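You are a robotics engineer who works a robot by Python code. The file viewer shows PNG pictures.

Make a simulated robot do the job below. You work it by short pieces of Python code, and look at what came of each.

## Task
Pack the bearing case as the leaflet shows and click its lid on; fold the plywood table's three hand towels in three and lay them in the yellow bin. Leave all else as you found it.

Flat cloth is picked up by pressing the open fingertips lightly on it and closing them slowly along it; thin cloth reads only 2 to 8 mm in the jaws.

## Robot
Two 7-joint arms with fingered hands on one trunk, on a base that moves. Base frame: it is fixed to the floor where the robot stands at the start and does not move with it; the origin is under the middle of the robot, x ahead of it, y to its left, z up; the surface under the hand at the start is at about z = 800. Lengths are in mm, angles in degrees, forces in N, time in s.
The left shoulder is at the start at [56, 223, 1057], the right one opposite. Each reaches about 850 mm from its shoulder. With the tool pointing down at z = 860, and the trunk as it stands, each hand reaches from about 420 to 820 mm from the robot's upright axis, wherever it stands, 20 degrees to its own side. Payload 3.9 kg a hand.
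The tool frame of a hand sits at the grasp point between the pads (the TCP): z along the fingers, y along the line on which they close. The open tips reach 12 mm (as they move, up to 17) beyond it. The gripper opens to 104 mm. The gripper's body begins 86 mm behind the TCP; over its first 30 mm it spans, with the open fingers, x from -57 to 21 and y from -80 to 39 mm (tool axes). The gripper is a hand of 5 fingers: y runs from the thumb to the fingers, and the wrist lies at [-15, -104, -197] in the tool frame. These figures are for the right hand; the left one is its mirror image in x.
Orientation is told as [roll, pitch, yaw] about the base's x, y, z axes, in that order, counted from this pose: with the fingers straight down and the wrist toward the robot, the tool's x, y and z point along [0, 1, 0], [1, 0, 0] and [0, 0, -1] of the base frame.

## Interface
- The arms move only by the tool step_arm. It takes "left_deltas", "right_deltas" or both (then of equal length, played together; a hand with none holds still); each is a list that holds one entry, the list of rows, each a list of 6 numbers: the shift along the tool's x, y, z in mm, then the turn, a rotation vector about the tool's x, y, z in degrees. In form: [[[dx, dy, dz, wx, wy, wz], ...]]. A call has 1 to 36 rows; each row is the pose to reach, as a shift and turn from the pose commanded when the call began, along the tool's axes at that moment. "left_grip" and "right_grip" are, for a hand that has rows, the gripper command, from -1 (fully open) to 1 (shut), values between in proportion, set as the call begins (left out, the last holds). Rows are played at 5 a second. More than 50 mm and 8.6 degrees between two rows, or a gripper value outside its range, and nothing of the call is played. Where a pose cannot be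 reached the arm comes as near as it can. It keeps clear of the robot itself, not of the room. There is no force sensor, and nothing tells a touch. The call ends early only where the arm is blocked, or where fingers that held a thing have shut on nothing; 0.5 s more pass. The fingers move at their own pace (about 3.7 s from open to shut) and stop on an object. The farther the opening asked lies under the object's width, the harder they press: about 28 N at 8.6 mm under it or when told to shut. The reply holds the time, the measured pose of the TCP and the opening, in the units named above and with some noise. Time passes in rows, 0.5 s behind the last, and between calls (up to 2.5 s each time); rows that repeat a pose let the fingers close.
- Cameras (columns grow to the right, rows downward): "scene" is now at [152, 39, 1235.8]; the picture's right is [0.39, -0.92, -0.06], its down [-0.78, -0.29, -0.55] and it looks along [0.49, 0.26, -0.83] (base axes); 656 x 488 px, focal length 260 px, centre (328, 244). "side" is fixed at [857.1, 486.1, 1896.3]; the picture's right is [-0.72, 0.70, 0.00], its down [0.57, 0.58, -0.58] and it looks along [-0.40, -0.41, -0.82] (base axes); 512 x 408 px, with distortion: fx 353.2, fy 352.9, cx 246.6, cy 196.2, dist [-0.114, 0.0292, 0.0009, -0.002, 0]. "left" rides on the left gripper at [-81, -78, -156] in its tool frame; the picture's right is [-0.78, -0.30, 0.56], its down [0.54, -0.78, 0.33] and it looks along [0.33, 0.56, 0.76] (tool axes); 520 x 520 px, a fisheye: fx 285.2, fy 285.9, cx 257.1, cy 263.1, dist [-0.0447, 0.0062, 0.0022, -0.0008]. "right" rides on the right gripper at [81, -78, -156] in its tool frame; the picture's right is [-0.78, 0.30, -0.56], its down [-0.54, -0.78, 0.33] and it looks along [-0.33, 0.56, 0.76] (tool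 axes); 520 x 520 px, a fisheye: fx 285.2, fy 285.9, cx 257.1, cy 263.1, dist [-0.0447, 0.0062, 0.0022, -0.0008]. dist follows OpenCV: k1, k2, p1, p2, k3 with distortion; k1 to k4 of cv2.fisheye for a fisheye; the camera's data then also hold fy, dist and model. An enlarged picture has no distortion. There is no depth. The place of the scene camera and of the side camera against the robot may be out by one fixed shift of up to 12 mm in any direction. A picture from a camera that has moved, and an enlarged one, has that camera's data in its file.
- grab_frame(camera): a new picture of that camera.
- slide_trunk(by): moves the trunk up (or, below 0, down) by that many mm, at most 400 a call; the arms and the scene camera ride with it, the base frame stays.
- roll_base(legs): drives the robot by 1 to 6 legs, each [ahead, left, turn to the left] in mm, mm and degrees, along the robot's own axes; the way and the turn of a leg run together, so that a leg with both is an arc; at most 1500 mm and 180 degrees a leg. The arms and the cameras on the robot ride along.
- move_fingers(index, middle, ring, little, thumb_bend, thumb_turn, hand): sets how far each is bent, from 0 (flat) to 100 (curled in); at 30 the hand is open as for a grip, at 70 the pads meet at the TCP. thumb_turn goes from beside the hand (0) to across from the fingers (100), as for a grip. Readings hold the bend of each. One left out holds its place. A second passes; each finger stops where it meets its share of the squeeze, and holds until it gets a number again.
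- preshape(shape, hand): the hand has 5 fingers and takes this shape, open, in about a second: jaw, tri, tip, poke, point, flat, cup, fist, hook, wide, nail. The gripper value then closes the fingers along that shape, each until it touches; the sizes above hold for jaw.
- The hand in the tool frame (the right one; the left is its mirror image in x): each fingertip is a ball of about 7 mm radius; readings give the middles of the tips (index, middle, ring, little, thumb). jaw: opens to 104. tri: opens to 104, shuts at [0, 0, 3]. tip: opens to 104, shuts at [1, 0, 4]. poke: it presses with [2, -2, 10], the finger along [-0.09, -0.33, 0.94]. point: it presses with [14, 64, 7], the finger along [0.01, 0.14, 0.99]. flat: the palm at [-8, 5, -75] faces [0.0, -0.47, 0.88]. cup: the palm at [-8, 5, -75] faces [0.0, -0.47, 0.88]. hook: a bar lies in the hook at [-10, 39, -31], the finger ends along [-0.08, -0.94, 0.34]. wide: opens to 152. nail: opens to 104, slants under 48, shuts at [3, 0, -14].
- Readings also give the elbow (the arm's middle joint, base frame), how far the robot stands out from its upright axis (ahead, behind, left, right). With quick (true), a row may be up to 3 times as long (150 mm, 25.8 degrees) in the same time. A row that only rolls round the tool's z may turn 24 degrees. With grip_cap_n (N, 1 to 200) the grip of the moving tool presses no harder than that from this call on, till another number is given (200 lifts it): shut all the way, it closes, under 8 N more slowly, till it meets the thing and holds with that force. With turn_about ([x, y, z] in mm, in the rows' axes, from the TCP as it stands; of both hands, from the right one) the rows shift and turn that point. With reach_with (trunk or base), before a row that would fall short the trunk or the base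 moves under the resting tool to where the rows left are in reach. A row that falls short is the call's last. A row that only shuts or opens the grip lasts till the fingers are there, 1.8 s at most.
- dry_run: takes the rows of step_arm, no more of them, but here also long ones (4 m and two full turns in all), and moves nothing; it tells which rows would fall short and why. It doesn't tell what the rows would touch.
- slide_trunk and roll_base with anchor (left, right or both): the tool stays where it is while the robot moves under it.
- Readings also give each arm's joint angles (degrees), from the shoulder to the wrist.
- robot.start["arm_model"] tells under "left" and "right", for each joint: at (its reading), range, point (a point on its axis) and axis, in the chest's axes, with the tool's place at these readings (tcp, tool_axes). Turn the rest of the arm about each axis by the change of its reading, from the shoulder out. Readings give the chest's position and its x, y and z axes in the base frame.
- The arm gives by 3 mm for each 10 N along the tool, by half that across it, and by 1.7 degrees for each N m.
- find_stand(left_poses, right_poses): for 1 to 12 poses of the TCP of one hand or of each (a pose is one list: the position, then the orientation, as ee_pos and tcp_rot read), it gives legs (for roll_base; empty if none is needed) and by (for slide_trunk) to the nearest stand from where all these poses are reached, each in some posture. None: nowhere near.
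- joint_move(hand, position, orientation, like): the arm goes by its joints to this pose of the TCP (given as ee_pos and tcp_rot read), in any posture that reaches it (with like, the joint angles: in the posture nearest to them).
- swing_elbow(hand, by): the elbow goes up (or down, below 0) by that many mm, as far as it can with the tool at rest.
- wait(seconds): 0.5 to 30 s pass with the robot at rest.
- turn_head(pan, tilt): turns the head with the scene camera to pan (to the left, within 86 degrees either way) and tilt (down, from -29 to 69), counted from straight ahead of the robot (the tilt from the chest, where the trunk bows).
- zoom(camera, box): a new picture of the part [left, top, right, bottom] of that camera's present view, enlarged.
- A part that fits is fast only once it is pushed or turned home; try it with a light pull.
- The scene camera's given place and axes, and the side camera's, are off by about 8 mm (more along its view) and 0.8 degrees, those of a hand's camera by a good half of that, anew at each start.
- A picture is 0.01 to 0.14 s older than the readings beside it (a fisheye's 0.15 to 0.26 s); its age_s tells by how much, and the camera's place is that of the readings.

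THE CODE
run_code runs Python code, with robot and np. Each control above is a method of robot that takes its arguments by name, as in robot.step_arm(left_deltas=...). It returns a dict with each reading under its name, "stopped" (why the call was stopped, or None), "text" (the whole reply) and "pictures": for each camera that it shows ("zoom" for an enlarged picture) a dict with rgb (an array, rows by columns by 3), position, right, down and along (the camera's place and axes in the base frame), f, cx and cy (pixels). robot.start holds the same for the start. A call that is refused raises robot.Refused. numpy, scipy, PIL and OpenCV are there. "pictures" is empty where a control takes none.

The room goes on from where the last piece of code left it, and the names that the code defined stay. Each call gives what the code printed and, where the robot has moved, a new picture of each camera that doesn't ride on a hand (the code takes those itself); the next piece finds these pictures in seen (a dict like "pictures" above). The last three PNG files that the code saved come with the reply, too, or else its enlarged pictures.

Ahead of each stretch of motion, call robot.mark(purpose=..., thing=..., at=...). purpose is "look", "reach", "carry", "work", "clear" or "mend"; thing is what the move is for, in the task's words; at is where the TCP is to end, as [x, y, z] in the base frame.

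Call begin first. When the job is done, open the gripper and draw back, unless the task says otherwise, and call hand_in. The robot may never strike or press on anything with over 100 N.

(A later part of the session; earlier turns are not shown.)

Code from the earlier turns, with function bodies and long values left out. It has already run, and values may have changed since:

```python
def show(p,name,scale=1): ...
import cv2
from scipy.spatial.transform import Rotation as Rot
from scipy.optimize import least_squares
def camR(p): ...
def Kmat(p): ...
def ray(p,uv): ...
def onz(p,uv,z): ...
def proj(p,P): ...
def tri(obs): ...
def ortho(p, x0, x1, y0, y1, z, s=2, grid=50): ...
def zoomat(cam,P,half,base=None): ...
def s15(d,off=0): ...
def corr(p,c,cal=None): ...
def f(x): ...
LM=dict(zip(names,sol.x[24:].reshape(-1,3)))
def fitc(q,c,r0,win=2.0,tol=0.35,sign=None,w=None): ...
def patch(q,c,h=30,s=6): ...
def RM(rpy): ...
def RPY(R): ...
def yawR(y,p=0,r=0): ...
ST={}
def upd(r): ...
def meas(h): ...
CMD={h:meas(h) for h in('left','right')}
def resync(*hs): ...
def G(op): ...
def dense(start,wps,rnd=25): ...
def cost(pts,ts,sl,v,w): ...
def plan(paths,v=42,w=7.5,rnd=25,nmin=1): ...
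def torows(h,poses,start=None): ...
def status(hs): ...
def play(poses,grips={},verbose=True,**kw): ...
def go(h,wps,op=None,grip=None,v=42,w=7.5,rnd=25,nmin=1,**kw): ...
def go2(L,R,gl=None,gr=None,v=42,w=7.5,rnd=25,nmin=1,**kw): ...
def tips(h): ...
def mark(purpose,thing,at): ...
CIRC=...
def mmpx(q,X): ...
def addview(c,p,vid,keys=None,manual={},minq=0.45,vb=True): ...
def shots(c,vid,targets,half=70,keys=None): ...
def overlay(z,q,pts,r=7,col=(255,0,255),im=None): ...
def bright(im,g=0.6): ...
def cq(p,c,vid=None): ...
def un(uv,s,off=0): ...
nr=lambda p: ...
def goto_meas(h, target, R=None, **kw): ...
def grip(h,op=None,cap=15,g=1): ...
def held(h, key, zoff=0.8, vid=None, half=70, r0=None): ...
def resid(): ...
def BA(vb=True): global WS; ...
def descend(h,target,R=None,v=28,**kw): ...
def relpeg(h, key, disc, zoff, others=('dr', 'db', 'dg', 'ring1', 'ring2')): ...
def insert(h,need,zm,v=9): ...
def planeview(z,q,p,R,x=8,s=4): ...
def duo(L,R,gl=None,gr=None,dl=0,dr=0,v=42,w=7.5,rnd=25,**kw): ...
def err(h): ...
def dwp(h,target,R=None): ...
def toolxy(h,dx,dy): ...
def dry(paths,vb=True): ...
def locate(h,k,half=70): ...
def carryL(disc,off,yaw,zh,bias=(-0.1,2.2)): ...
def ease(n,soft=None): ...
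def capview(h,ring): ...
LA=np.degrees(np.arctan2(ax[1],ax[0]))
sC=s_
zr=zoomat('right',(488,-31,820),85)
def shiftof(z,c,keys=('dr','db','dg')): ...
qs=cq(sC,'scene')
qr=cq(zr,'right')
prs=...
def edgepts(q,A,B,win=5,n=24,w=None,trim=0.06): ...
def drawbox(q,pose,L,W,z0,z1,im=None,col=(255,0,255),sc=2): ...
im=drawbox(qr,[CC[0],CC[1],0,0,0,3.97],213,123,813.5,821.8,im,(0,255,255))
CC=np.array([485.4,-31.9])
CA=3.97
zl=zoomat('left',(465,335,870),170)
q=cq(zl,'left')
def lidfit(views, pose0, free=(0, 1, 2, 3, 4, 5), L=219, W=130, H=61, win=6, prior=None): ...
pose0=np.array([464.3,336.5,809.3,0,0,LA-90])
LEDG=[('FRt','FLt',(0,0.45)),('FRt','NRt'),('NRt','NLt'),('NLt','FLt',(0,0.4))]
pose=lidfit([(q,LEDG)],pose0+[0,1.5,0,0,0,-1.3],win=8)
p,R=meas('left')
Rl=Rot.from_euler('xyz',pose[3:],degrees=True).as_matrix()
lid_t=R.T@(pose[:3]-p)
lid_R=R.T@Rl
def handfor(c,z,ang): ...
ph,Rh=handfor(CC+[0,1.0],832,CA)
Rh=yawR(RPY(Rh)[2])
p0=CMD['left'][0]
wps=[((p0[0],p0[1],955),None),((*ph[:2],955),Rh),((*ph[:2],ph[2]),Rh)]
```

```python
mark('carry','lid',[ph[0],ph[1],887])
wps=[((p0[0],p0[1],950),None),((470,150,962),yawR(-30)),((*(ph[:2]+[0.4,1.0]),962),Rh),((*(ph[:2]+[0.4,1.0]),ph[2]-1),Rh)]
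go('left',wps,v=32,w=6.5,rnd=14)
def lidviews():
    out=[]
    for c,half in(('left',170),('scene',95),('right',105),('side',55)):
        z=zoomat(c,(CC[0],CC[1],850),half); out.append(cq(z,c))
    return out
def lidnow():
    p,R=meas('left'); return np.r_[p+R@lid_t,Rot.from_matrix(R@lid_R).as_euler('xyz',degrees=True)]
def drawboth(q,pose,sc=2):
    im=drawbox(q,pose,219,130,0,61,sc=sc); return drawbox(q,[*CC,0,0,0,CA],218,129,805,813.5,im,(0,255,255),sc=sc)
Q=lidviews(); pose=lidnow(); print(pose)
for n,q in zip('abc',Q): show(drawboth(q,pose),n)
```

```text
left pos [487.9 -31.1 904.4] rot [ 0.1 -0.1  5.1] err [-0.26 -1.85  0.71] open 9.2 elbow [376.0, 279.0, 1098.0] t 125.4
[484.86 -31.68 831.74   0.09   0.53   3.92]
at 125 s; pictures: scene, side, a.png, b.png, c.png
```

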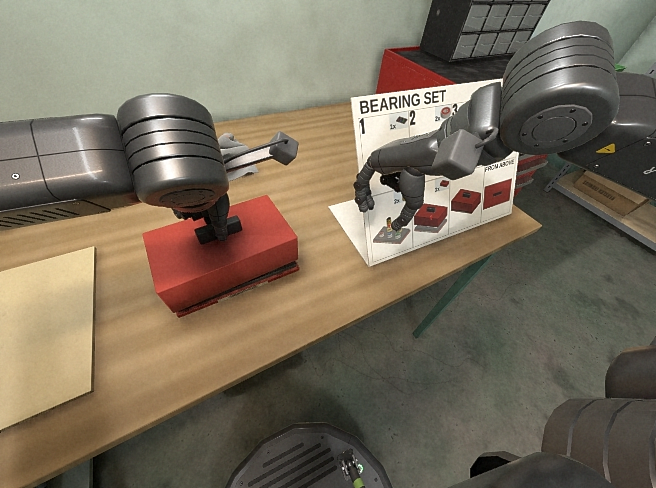

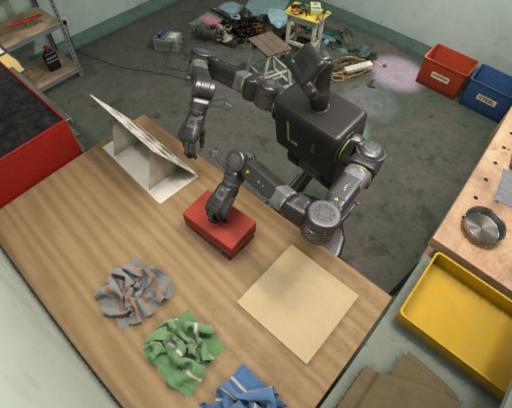

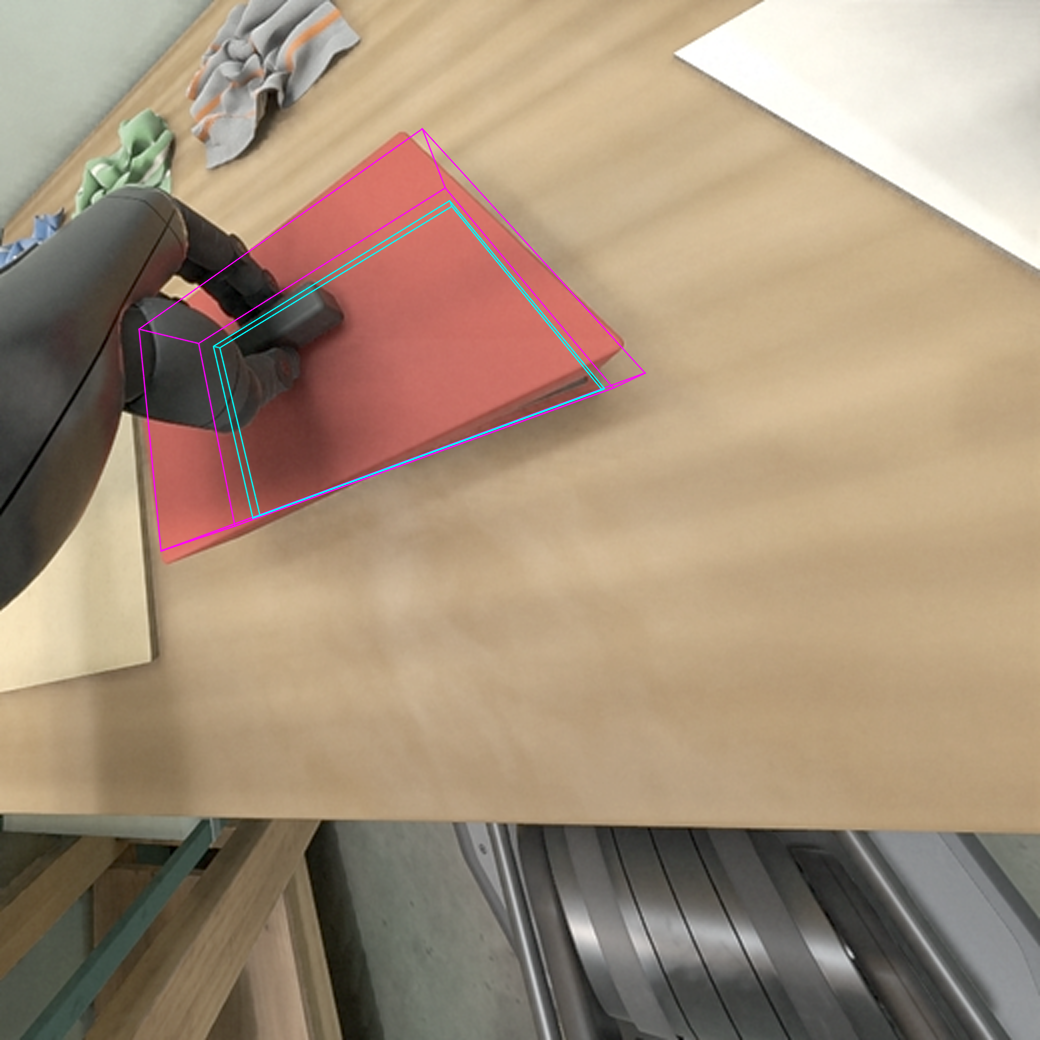

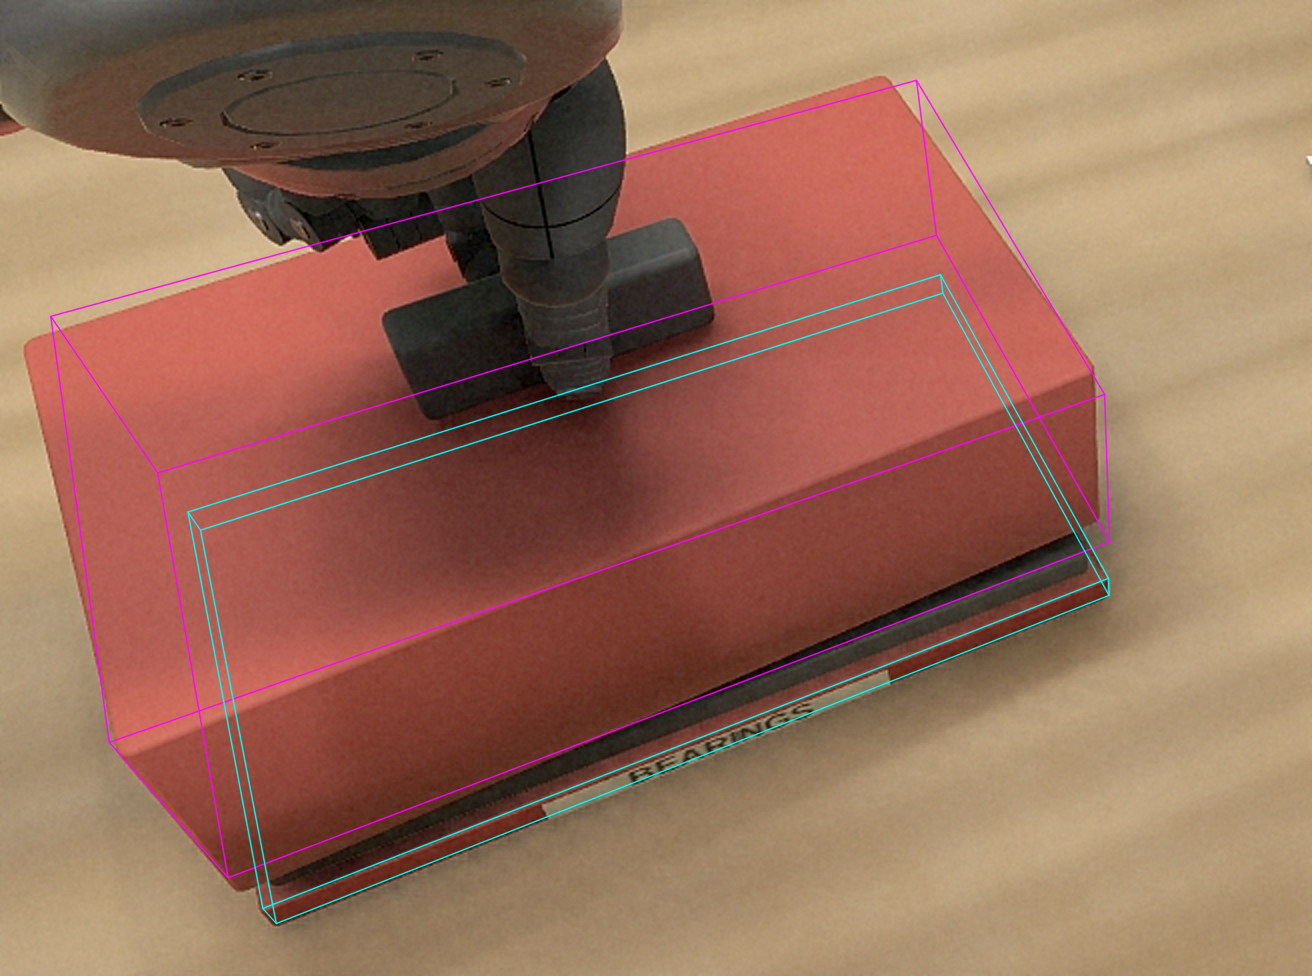

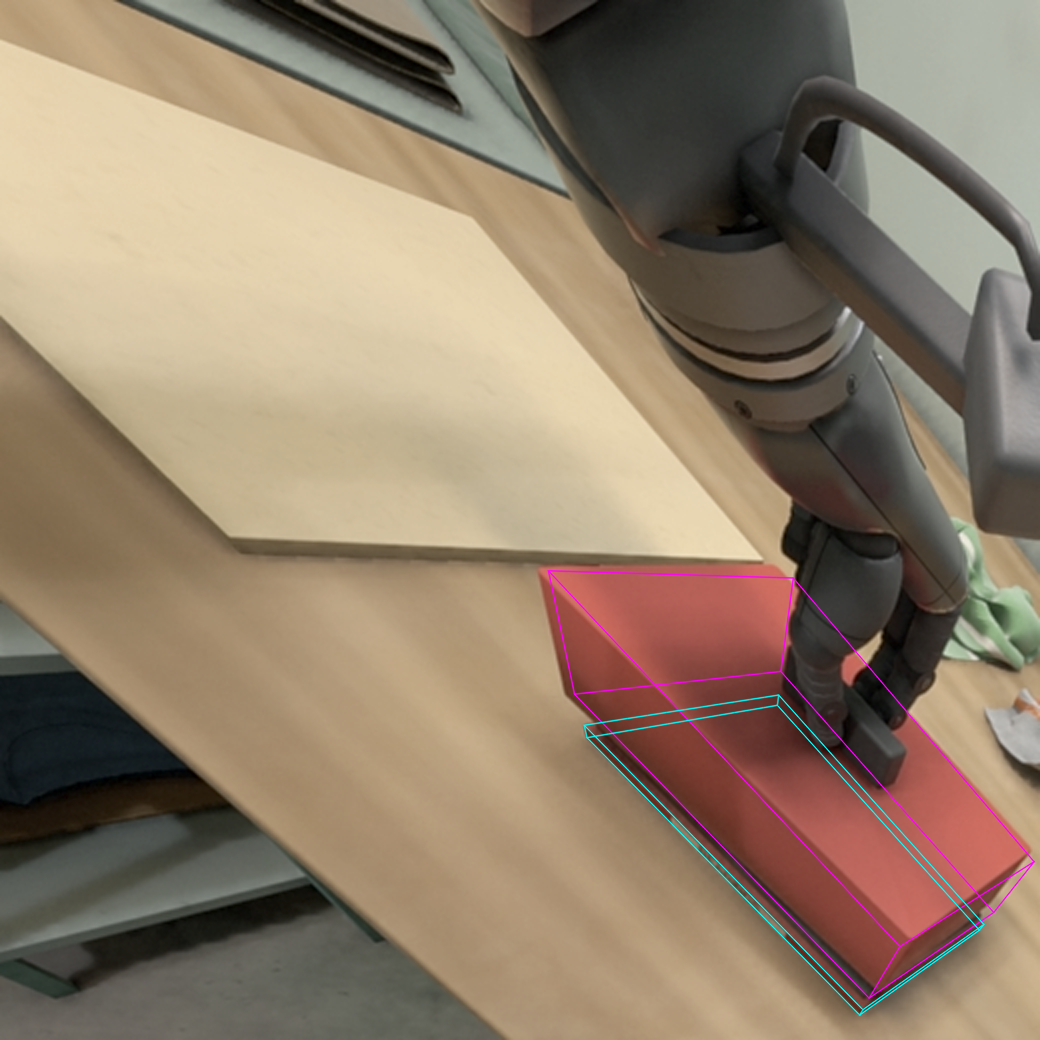

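```python
def corl(code,L=219,W=130,H=61): return np.array([(W/2 if code[0]=='F' else -W/2),(L/2 if code[1]=='L' else -L/2),H if code[2]=='t' else 0])
man=[(Q[1],dict(NLt=(119,756),NRt=(1094,369),FRt=(885,74),FLt=(22,345),NLb=(237,892),NRb=(1100,520))),(Q[0],dict(FRt=(403,131),NRt=(625,344),NLt=(165,564))),(Q[2],dict(NLt=(538,567),FLt=(778,565),FRt=(1031,851)))]
def f(x):
    R=Rot.from_euler('xyz',x[3:],degrees=True).as_matrix()
    return np.concatenate([(proj(q,[x[:3]+R@corl(k) for k in d])-un(list(d.values()),2)).ravel() for q,d in man])
pose=least_squares(f,pose).x; print(pose)
SEDG=[('NLb','NRb'),('NLt','NRt'),('NRt','FRt'),('NLt','FLt'),('FLt','FRt',(0,0.2)),('FLt','FRt',(0.75,1)),('NLb','NLt'),('NRb','NRt')]
REDG=[('NLt','FLt'),('NLt','NLb'),('NLb','NRb'),('FRt','FLt',(0,0.35))]
for vs in([(Q[1],SEDG)],[(Q[0],LEDG)],[(Q[1],SEDG),(Q[2],REDG)],[(Q[1],SEDG),(Q[2],REDG),(Q[0],LEDG)]): ps=lidfit(vs,pose,win=4)
# the case's base in the same pictures
def basefit(views): return lidfit(views,np.array([*CC,805,0,0,CA]),free=(0,1,5),L=218,W=129,H=8.5,win=4)
pb_=basefit([(Q[1],[('NLb','NRb'),('NLt','NRt'),('NLb','NLt'),('NRb','NRt')])])
show(drawboth(Q[1],ps),'a')
```

```text
[485.33 -28.63 831.37   0.62   1.35   7.67]
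lid [485.96 -28.47 830.98   0.63   0.78   7.72] [(('NLb', 'NRb'), 24, 0.0), (('NLt', 'NRt'), 24, -0.01), (('NRt', 'FRt'), 24, -0.69), (('NLt', 'FLt'), 24, 0.36), (('FLt', 'FRt'), 24, -0.0), (('FLt', 'FRt'), 24, -0.0), (('NLb', 'NLt'), 24, -0.09), (('NRb', 'NRt'), 24, 0.14)]
lid [485.26 -29.02 832.07   0.74   0.96   7.84] [(('FRt', 'FLt'), 24, 0.0), (('FRt', 'NRt'), 24, 0.02), (('NRt', 'NLt'), 24, 0.02), (('NLt', 'FLt'), 24, 0.0)]
lid [486.02 -28.77 831.36   0.24   0.63   7.48] [(('NLb', 'NRb'), 24, -0.12), (('NLt', 'NRt'), 24, -0.1), (('NRt', 'FRt'), 24, -0.4), (('NLt', 'FLt'), 24, 0.3), (('FLt', 'FRt'), 24, -0.11), (('FLt', 'FRt'), 24, -0.64), (('NLb', 'NLt'), 24, -0.16), (('NRb', 'NRt'), 24, 0.13), (('NLt', 'FLt'), 24, 1.67), (('NLt', 'NLb'), 24, -0.0), (('NLb', 'NRb'), 24, 0.3), (('FRt', 'FLt'), 24, -0.36)]
lid [485.65 -28.73 831.93   0.7    0.65   7.69] [(('NLb', 'NRb'), 24, -0.09), (('NLt', 'NRt'), 24, -0.15), (('NRt', 'FRt'), 24, -0.14), (('NLt', 'FLt'), 24, 0.36), (('FLt', 'FRt'), 24, -0.64), (('FLt', 'FRt'), 24, -0.49), (('NLb', 'NLt'), 24, -0.01), (('NRb', 'NRt'), 24, 0.51), (('NLt', 'FLt'), 24, 1.23), (('NLt', 'NLb'), 24, 0.45), (('NLb', 'NRb'), 24, 0.32), (('FRt', 'FLt'), 24, -0.37), (('FRt', 'FLt'), 24, 0.24), (('FRt', 'NRt'), 24, 0.31), (('NRt', 'NLt'), 24, -0.07), (('NLt', 'FLt'), 24, -0.01)]
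lid [484.61 -31.41 805.     0.     0.     3.95] [(('NLb', 'NRb'), 24, 0.07), (('NLt', 'NRt'), 24, -0.16), (('NLb', 'NLt'), 24, -0.1), (('NRb', 'NRt'), 24, 0.01)]
at 125 s; pictures: a.png
```

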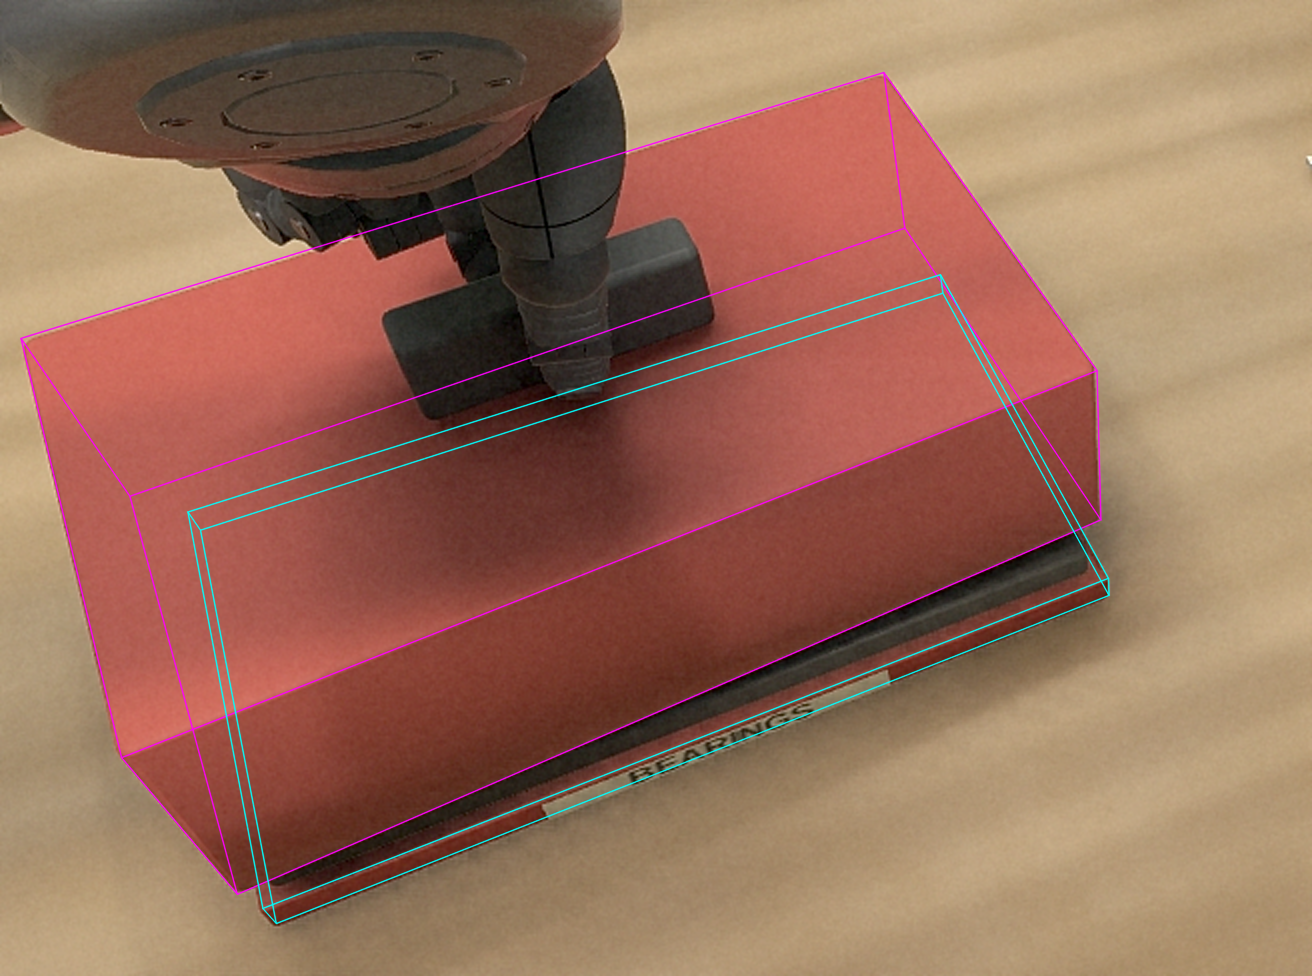

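```python
def measure_lid(pose):
    global Q
    Q=lidviews()
    a=lidfit([(Q[1],SEDG)],pose,L=218,W=129,win=5); b=lidfit([(Q[0],LEDG)],pose,L=218,W=129,win=5)
    c=lidfit([(Q[1],SEDG),(Q[0],LEDG),(Q[2],REDG)],pose,L=218,W=129,win=5)
    pb_=basefit([(Q[1],[('NLb','NRb'),('NLb','NLt'),('NRb','NRt')])])
    return a,b,c,pb_
a_,b_,c_,pb_=measure_lid(ps)
def correct(pose,goal):
    # rigid move of the hand that takes the lid from pose to goal
    Ra=Rot.from_euler('xyz',pose[3:],degrees=True).as_matrix(); Rb=Rot.from_euler('xyz',goal[3:],degrees=True).as_matrix(); D=Rb@Ra.T
    p,R=CMD['left']; return goal[:3]+D@(p-pose[:3]),D@R
pose=(a_+c_)/2; goal=np.array([pb_[0]+0.2,pb_[1]-0.2,826,0,0,3.96])
pn,Rn=correct(pose,goal); print(pn,RPY(Rn))
go('left',[(pn,Rn)],v=5,w=2)
a_,b_,c_,pb_=measure_lid(goal); show(drawboth(Q[1],a_),'a')
```

```text
lid [484.39 -28.7  832.77   0.52   0.64   7.6 ] [(('NLb', 'NRb'), 24, 0.13), (('NLt', 'NRt'), 24, -0.1), (('NRt', 'FRt'), 24, -0.55), (('NLt', 'FLt'), 24, 0.35), (('FLt', 'FRt'), 24, -0.01), (('FLt', 'FRt'), 24, -0.14), (('NLb', 'NLt'), 24, -0.1), (('NRb', 'NRt'), 24, 0.13)]
lid [484.81 -29.46 833.02   0.58   0.97   7.83] [(('FRt', 'FLt'), 24, 0.0), (('FRt', 'NRt'), 24, 0.01), (('NRt', 'NLt'), 24, 0.09), (('NLt', 'FLt'), 24, -0.01)]
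lid [484.7  -28.95 832.93   0.24   0.46   7.46] [(('NLb', 'NRb'), 24, -0.12), (('NLt', 'NRt'), 24, -0.1), (('NRt', 'FRt'), 24, -0.29), (('NLt', 'FLt'), 24, 0.43), (('FLt', 'FRt'), 24, -0.25), (('FLt', 'FRt'), 24, -0.53), (('NLb', 'NLt'), 24, -0.0), (('NRb', 'NRt'), 24, 0.12), (('FRt', 'FLt'), 24, -0.27), (('FRt', 'NRt'), 24, 0.79), (('NRt', 'NLt'), 24, 1.59), (('NLt', 'FLt'), 24, -0.03), (('NLt', 'FLt'), 24, 1.18), (('NLt', 'NLb'), 24, 0.58), (('NLb', 'NRb'), 24, 0.29), (('FRt', 'FLt'), 24, -0.01)]
lid [484.7  -31.37 805.     0.     0.     4.06] [(('NLb', 'NRb'), 24, -0.01), (('NLb', 'NLt'), 24, 0.0), (('NRb', 'NRt'), 24, -0.01)]
[487.77 -31.8  896.87] [-0.36 -0.57  1.58]
left pos [487.2 -32.8 897.7] rot [-0.1 -0.5  1.8] err [-0.57 -1.    0.83] open 8.9 elbow [376.0, 284.0, 1093.0] t 126.4
lid [484.37 -30.67 826.76   0.35   0.26   4.21] [(('NLb', 'NRb'), 24, 0.08), (('NLt', 'NRt'), 24, -0.1), (('NRt', 'FRt'), 24, -0.52), (('NLt', 'FLt'), 24, 0.41), (('FLt', 'FRt'), 24, -0.01), (('FLt', 'FRt'), 24, -0.0), (('NLb', 'NLt'), 24, -0.1), (('NRb', 'NRt'), 24, 0.12)]
lid [484.7  -30.99 826.34   0.65   0.45   4.42] [(('FRt', 'FLt'), 24, 0.02), (('FRt', 'NRt'), 24, -0.0), (('NRt', 'NLt'), 24, 0.22), (('NLt', 'FLt'), 24, -0.0)]
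lid [484.38 -30.97 826.85   0.17   0.24   4.05] [(('NLb', 'NRb'), 24, 0.01), (('NLt', 'NRt'), 24, -0.03), (('NRt', 'FRt'), 24, -0.33), (('NLt', 'FLt'), 24, 0.6), (('FLt', 'FRt'), 24, -0.08), (('FLt', 'FRt'), 24, -0.14), (('NLb', 'NLt'), 24, -0.02), (('NRb', 'NRt'), 24, 0.24), (('FRt', 'FLt'), 24, 0.01), (('FRt', 'NRt'), 24, 0.27), (('NRt', 'NLt'), 24, 1.08), (('NLt', 'FLt'), 24, 0.0), (('NLt', 'FLt'), 24, 1.4), (('NLt', 'NLb'), 24, 0.14), (('NLb', 'NRb'), 24, -1.74), (('FRt', 'FLt'), 24, -0.65)]
lid [484.69 -31.43 805.     0.     0.     4.02] [(('NLb', 'NRb'), 24, -0.01), (('NLb', 'NLt'), 24, -0.0), (('NRb', 'NRt'), 24, 0.0)]
at 126 s; pictures: scene, side, a.png
```

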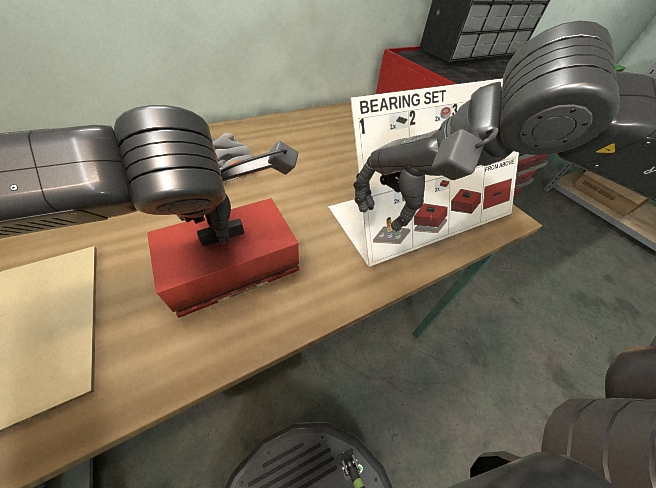

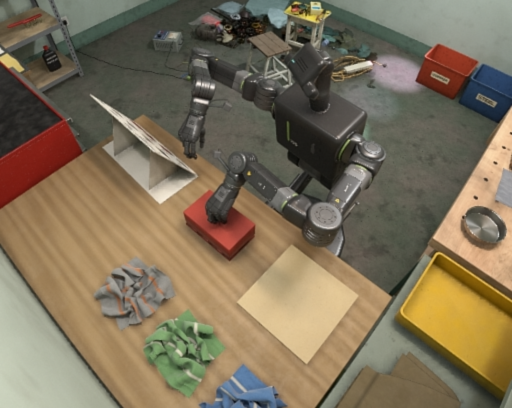

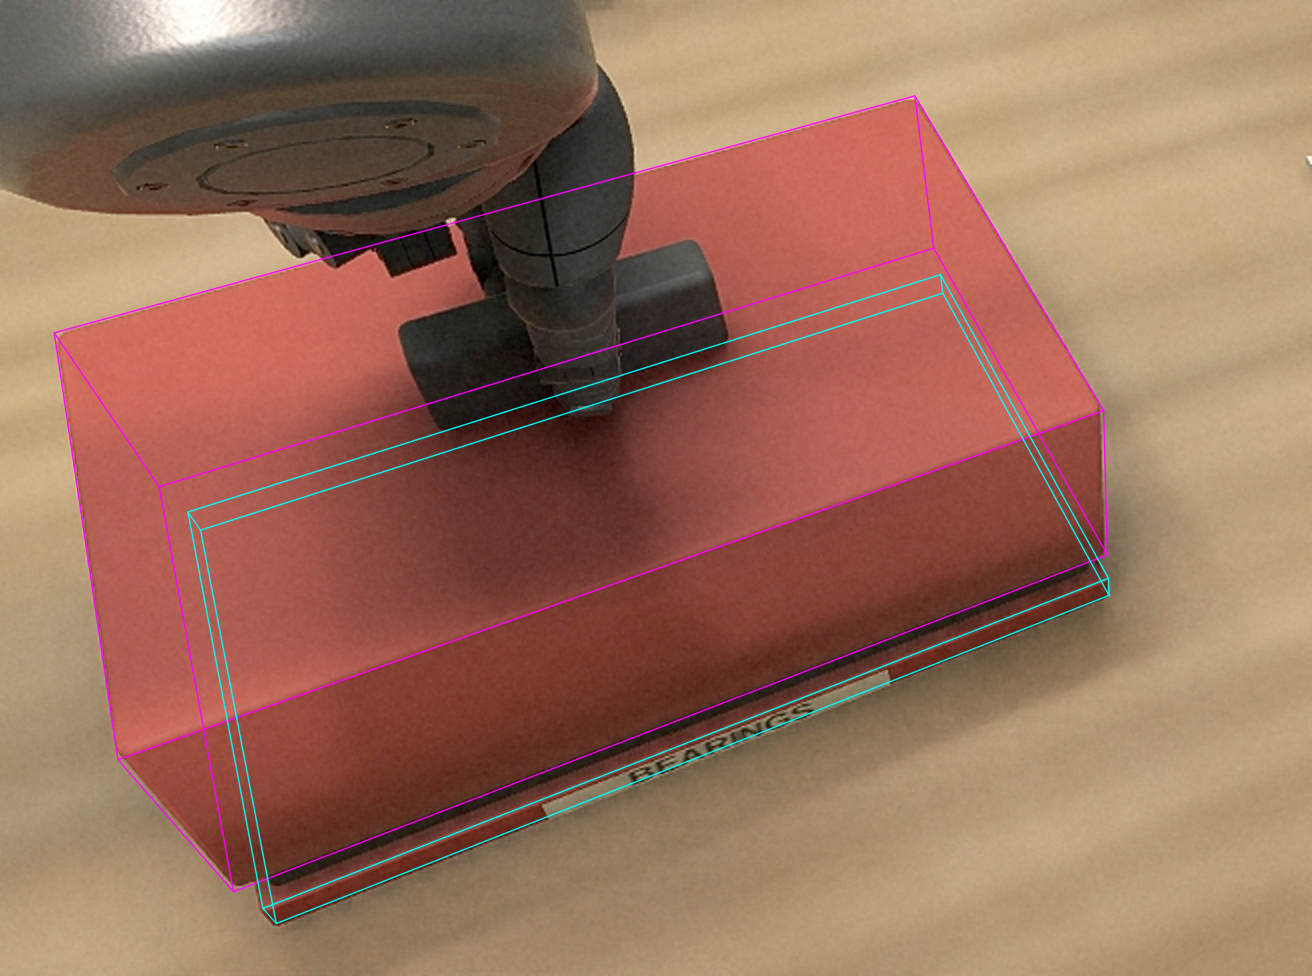

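```python
pose=(a_+c_)/2; goal=np.array([pb_[0]+0.1,pb_[1]-0.1,pose[2]-2,0,0,4.0])
pn,Rn=correct(pose,goal)
mark('work','lid',[pn[0],pn[1],884])
go('left',[(pn,Rn),(pn-[0,0,14],Rn)],v=4,w=2,rnd=1)
print(ST['left_fingertips'])
a_,b_,c_,pb_=measure_lid(goal-[0,0,9,0,0,0]); show(bright(Q[1]['rgb'],0.7),'a',2)
```

```text
left pos [487.8 -34.4 894. ] rot [-1.  -1.1  1.3] err [-0.05 -2.18 13.11] open 8.5 elbow [376.0, 287.0, 1087.0] t 128.3
[[-7.2, 10.9, 4.1], [9.5, 11.8, 3.1], [25.5, -5.2, -65.6], [36.9, -5.6, -70.8], [4.6, -13.5, 1.9]]
lid [488.67 -29.66 810.89  -0.94  -2.26   4.38] [(('NLb', 'NRb'), 21, -0.63), (('NLt', 'NRt'), 4, 0.38), (('NRt', 'FRt'), 7, -1.04), (('NLt', 'FLt'), 7, -0.15), (('FLt', 'FRt'), 24, 0.69), (('NLb', 'NLt'), 22, -0.11), (('NRb', 'NRt'), 24, 0.02)]
lid [486.71 -31.86 822.96   0.83  -0.82  -1.32] [(('FRt', 'FLt'), 24, 0.02), (('FRt', 'NRt'), 24, 0.02), (('NRt', 'NLt'), 19, 1.47), (('NLt', 'FLt'), 20, -0.07)]
lid [485.61 -31.58 823.41  -0.16  -0.25  -1.71] [(('NLb', 'NRb'), 24, -0.0), (('NLt', 'NRt'), 23, -0.1), (('NRt', 'FRt'), 24, -0.17), (('NLt', 'FLt'), 24, 0.58), (('FLt', 'FRt'), 24, -0.14), (('FLt', 'FRt'), 24, -0.34), (('NLb', 'NLt'), 24, 0.0), (('NRb', 'NRt'), 24, 0.14), (('FRt', 'FLt'), 24, -0.04), (('FRt', 'NRt'), 24, 0.8), (('NRt', 'NLt'), 24, -0.23), (('NLt', 'FLt'), 24, -0.01), (('NLt', 'FLt'), 23, 1.27), (('NLt', 'NLb'), 24, 0.02), (('NLb', 'NRb'), 24, -1.46), (('FRt', 'FLt'), 24, -0.39)]
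lid [484.67 -31.35 805.     0.     0.     4.02] [(('NLb', 'NRb'), 24, -0.13), (('NLb', 'NLt'), 24, 0.0), (('NRb', 'NRt'), 24, 0.0)]
at 128 s; pictures: scene, side, a.png
```

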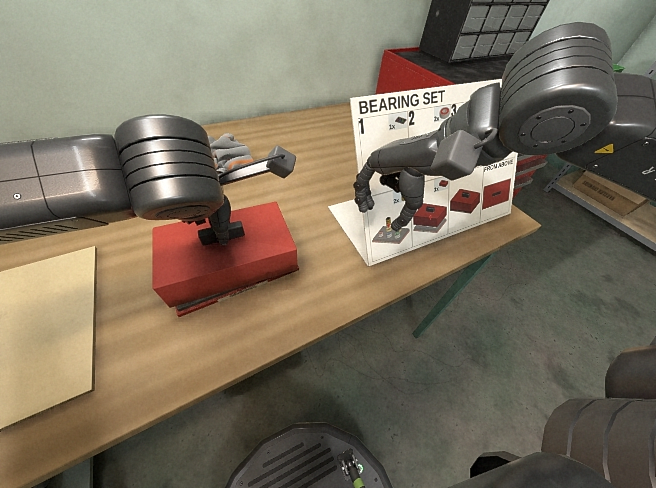

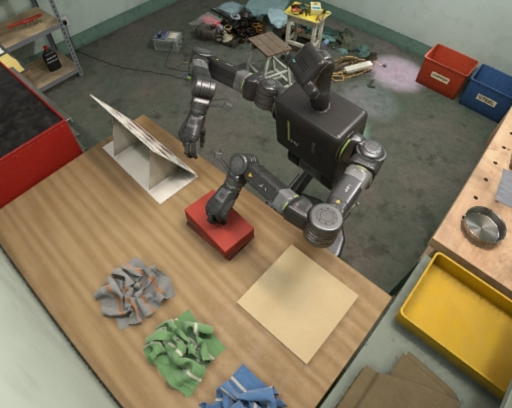

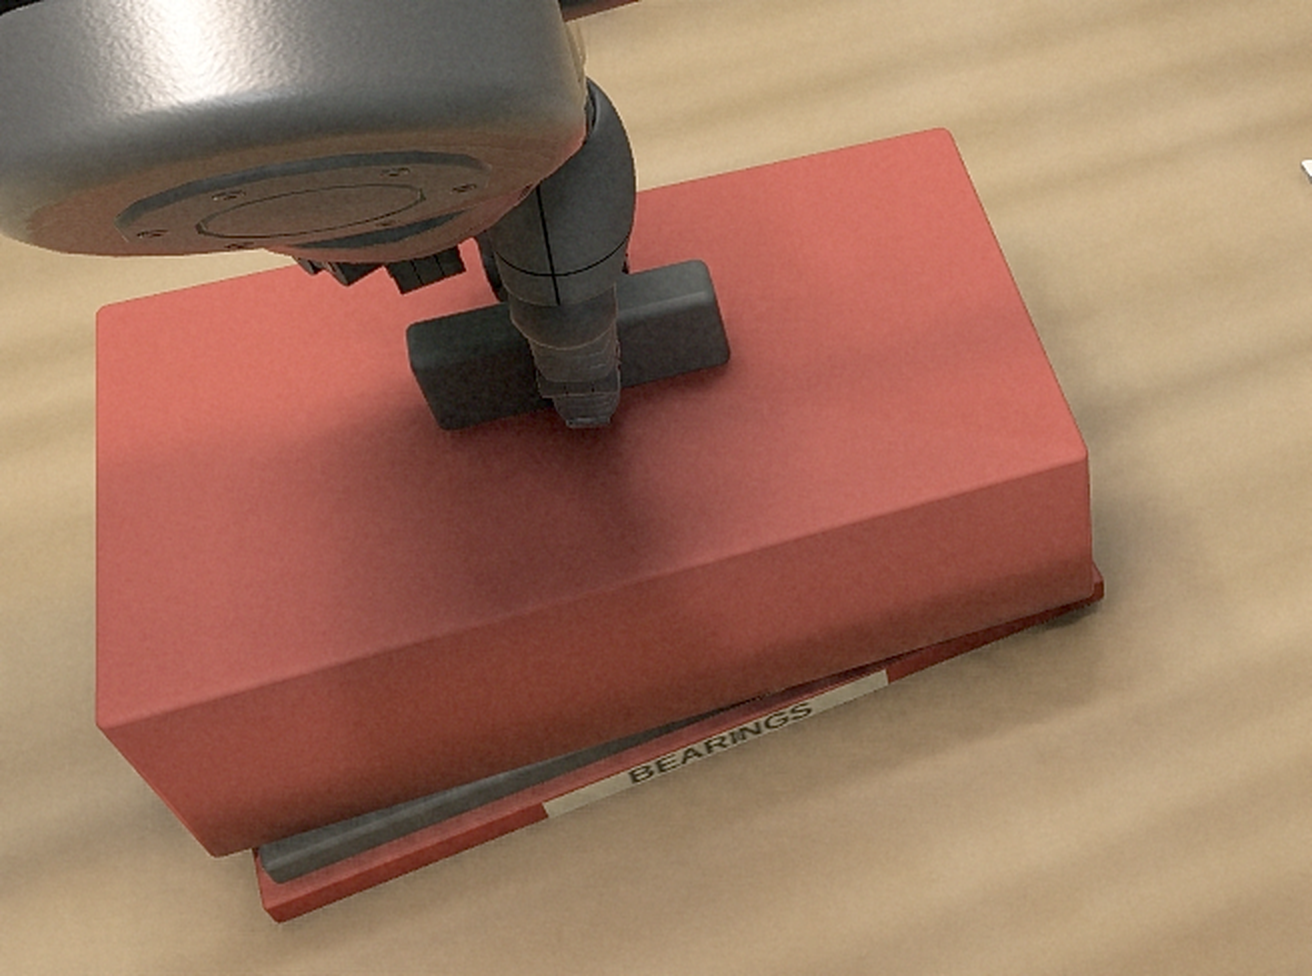

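```python
mark('mend','lid',[487.8,-33,896])
p,R=CMD['left']; go('left',[(p+[0,0,13.5],R)],v=7)
print(ST['left_fingertips'])
def coarse(pose):
    # try several starting turns and keep the best edge fit
    return pose
a_,b_,c_,pb_=measure_lid(np.array([485.6,-31.4,824,0,0,-1.6])); show(drawboth(Q[1],c_),'a')
```

```text
left pos [487.2 -33.2 896.3] rot [-0.7 -0.7  1.3] err [-0.65 -0.98  1.91] open 8.5 elbow [375.0, 287.0, 1093.0] t 129.8
[[-6.9, 12.5, 3.9], [9.5, 11.8, 3.1], [25.5, -5.2, -65.6], [36.9, -5.6, -70.8], [3.2, -12.0, 2.3]]
lid [484.44 -29.79 825.05   0.69   0.03   0.23] [(('NLb', 'NRb'), 24, 0.12), (('NLt', 'NRt'), 24, -0.07), (('NRt', 'FRt'), 24, -0.35), (('NLt', 'FLt'), 24, 0.48), (('FLt', 'FRt'), 24, -0.01), (('FLt', 'FRt'), 24, -0.06), (('NLb', 'NLt'), 24, -0.11), (('NRb', 'NRt'), 24, 0.26)]
lid [485.12 -30.28 824.91   1.03  -0.11   0.54] [(('FRt', 'FLt'), 24, 0.0), (('FRt', 'NRt'), 24, -0.02), (('NRt', 'NLt'), 24, 0.19), (('NLt', 'FLt'), 24, -0.01)]
lid [484.56 -29.99 825.     0.62  -0.05   0.17] [(('NLb', 'NRb'), 24, 0.03), (('NLt', 'NRt'), 24, 0.01), (('NRt', 'FRt'), 24, -0.24), (('NLt', 'FLt'), 24, 0.67), (('FLt', 'FRt'), 24, -0.1), (('FLt', 'FRt'), 24, -0.13), (('NLb', 'NLt'), 24, 0.01), (('NRb', 'NRt'), 24, 0.33), (('FRt', 'FLt'), 24, -0.3), (('FRt', 'NRt'), 24, 0.45), (('NRt', 'NLt'), 24, 0.26), (('NLt', 'FLt'), 24, -0.23), (('NLt', 'FLt'), 24, 0.45), (('NLt', 'NLb'), 24, 0.21), (('NLb', 'NRb'), 24, -2.28), (('FRt', 'FLt'), 24, -0.01)]
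lid [484.89 -31.33 805.     0.     0.     4.06] [(('NLb', 'NRb'), 24, 0.01), (('NLb', 'NLt'), 24, -0.01), (('NRb', 'NRt'), 24, 0.0)]
at 130 s; pictures: scene, side, a.png
```

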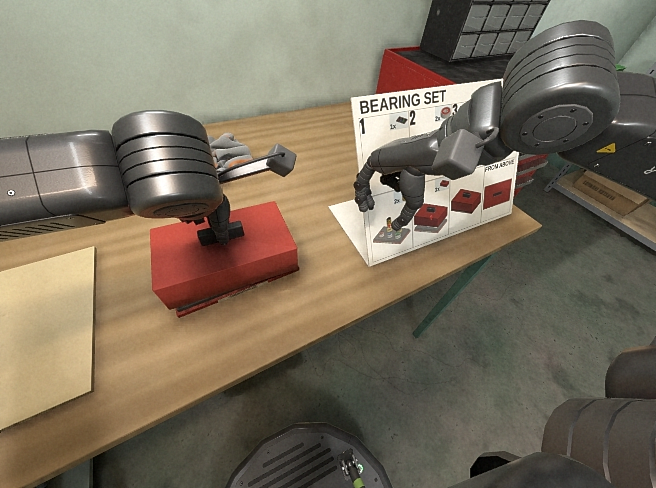

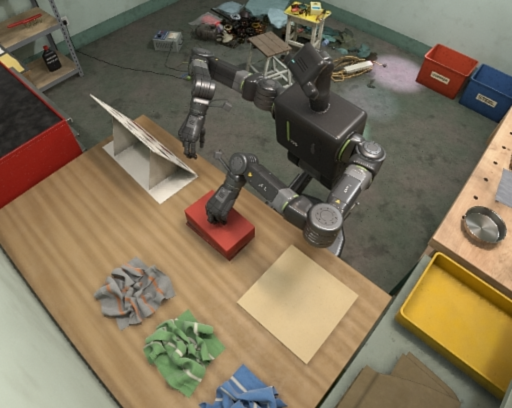

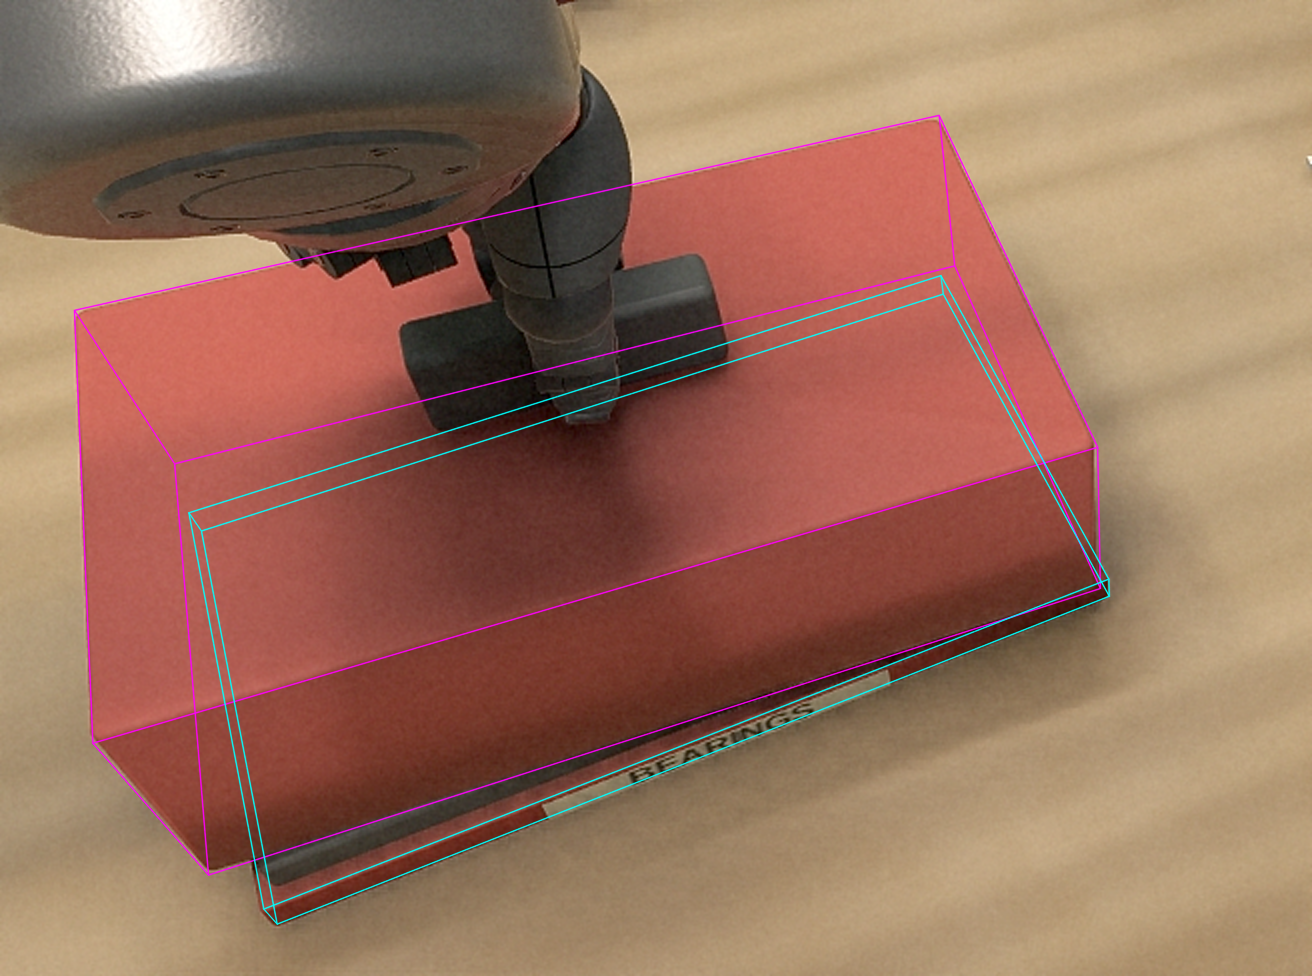

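```python
pose=(a_+c_)/2; goal=np.array([pb_[0]+0.1,pb_[1]-0.1,823.6,0,0,4.0])
pn,Rn=correct(pose,goal); print(pn,RPY(Rn))
go('left',[(pn,Rn)],v=4,w=1.3); print(ST['left_fingertips'])
a_,b_,c_,pb_=measure_lid(goal); show(drawboth(Q[1],c_),'a')
```

```text
[488.44 -32.74 892.99] [-1.26 -0.81  5.27]
left pos [488.  -34.2 894.1] rot [-1.  -0.8  5. ] err [-0.44 -1.46  1.11] open 8.5 elbow [377.0, 280.0, 1091.0] t 131.2
[[-6.9, 12.5, 3.9], [9.5, 11.8, 3.1], [25.5, -5.2, -65.6], [36.9, -5.6, -70.8], [3.2, -12.0, 2.3]]
lid [485.23 -30.52 822.58   0.52   0.06   3.21] [(('NLb', 'NRb'), 24, 0.08), (('NLt', 'NRt'), 24, -0.02), (('NRt', 'FRt'), 24, -0.51), (('NLt', 'FLt'), 24, 0.51), (('FLt', 'FRt'), 24, -0.08), (('FLt', 'FRt'), 24, 0.0), (('NLb', 'NLt'), 24, -0.1), (('NRb', 'NRt'), 24, 0.11)]
lid [485.85 -31.22 822.9    0.85   0.02   3.58] [(('FRt', 'FLt'), 24, 0.0), (('FRt', 'NRt'), 24, 0.01), (('NRt', 'NLt'), 24, 0.23), (('NLt', 'FLt'), 24, -0.01)]
lid [485.29 -30.72 822.79   0.41  -0.06   3.17] [(('NLb', 'NRb'), 24, 0.0), (('NLt', 'NRt'), 24, 0.01), (('NRt', 'FRt'), 24, -0.31), (('NLt', 'FLt'), 24, 0.59), (('FLt', 'FRt'), 24, -0.11), (('FLt', 'FRt'), 24, -0.29), (('NLb', 'NLt'), 24, -0.01), (('NRb', 'NRt'), 24, 0.25), (('FRt', 'FLt'), 24, -0.56), (('FRt', 'NRt'), 24, 0.8), (('NRt', 'NLt'), 24, 0.14), (('NLt', 'FLt'), 24, 0.02), (('NLt', 'FLt'), 24, 0.88), (('NLt', 'NLb'), 24, 0.16), (('NLb', 'NRb'), 24, -1.95), (('FRt', 'FLt'), 24, 0.02)]
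lid [484.62 -31.37 805.     0.     0.     4.02] [(('NLb', 'NRb'), 24, -0.01), (('NLb', 'NLt'), 24, 0.01), (('NRb', 'NRt'), 24, -0.0)]
at 131 s; pictures: scene, side, a.png
```

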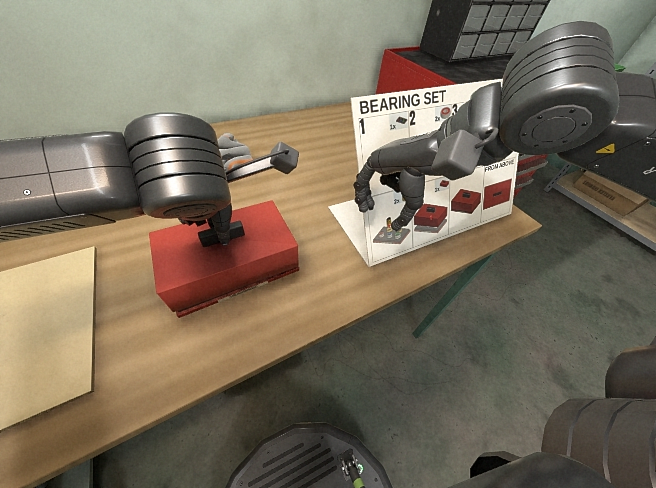

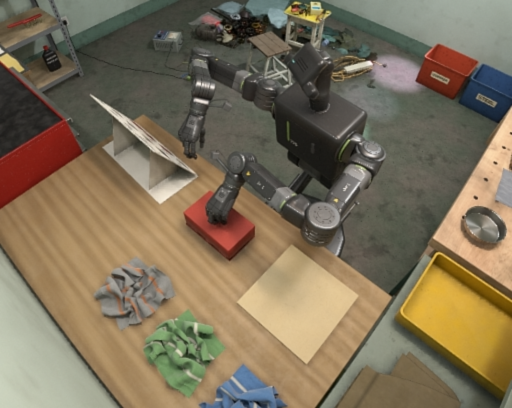

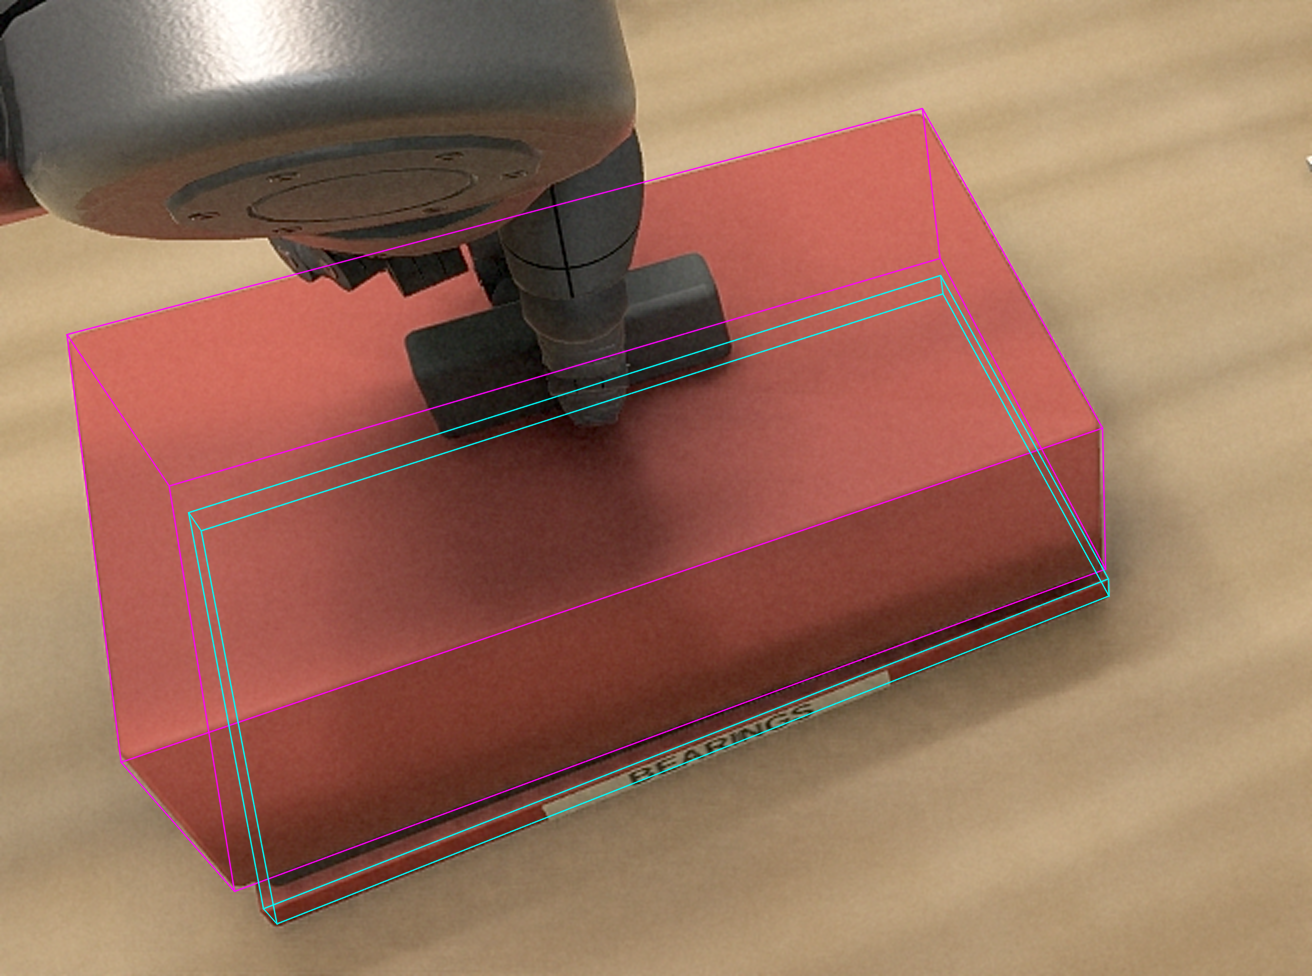

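```python
pose=(a_+c_)/2; goal=np.array([pose[0]-0.8,pose[1]-0.4,pose[2]+0.2,0.1,0,4.05])
pn,Rn=correct(pose,goal)
go('left',[(pn,Rn),(pn-[0,0,4.5],Rn)],v=1.8,w=0.6,rnd=0.3); print(ST['left_fingertips'])
a_,b_,c_,pb_=measure_lid(goal-[0,0,2,0,0,0]); show(drawboth(Q[1],c_),'a')
```

```text
left pos [487.7 -33.7 889.5] rot [-1.5 -0.9  6.2] err [ 0.06 -1.06  0.8 ] open 8.5 elbow [377.0, 280.0, 1088.0] t 132.9
[[-6.9, 12.5, 3.9], [9.5, 11.8, 3.1], [25.5, -5.2, -65.6], [36.9, -5.6, -70.8], [4.1, -13.1, 2.4]]
lid [485.12 -30.65 818.1   -0.17  -0.01   4.08] [(('NLb', 'NRb'), 23, 0.11), (('NLt', 'NRt'), 24, -0.02), (('NRt', 'FRt'), 24, -0.59), (('NLt', 'FLt'), 24, 0.39), (('FLt', 'FRt'), 24, -0.02), (('FLt', 'FRt'), 24, -0.02), (('NLb', 'NLt'), 24, -0.11), (('NRb', 'NRt'), 24, 0.11)]
lid [485.75 -31.48 818.22   0.17  -0.28   4.29] [(('FRt', 'FLt'), 24, 0.0), (('FRt', 'NRt'), 24, -0.02), (('NRt', 'NLt'), 24, -0.01), (('NLt', 'FLt'), 24, -0.01)]
lid [485.29 -30.97 818.2   -0.44  -0.17   3.93] [(('NLb', 'NRb'), 23, -0.01), (('NLt', 'NRt'), 24, 0.01), (('NRt', 'FRt'), 24, -0.38), (('NLt', 'FLt'), 24, 0.56), (('FLt', 'FRt'), 24, -0.11), (('FLt', 'FRt'), 24, -0.41), (('NLb', 'NLt'), 24, 0.04), (('NRb', 'NRt'), 24, 0.22), (('FRt', 'FLt'), 24, -0.28), (('FRt', 'NRt'), 24, 0.92), (('NRt', 'NLt'), 24, 0.11), (('NLt', 'FLt'), 24, -0.23), (('NLt', 'FLt'), 24, 1.01), (('NLt', 'NLb'), 24, 0.19), (('NLb', 'NRb'), 21, -2.04), (('FRt', 'FLt'), 24, -0.01)]
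lid [484.71 -31.41 805.     0.     0.     4.03] [(('NLb', 'NRb'), 24, -0.02), (('NLb', 'NLt'), 24, 0.0), (('NRb', 'NRt'), 24, -0.01)]
at 133 s; pictures: scene, side, a.png
```

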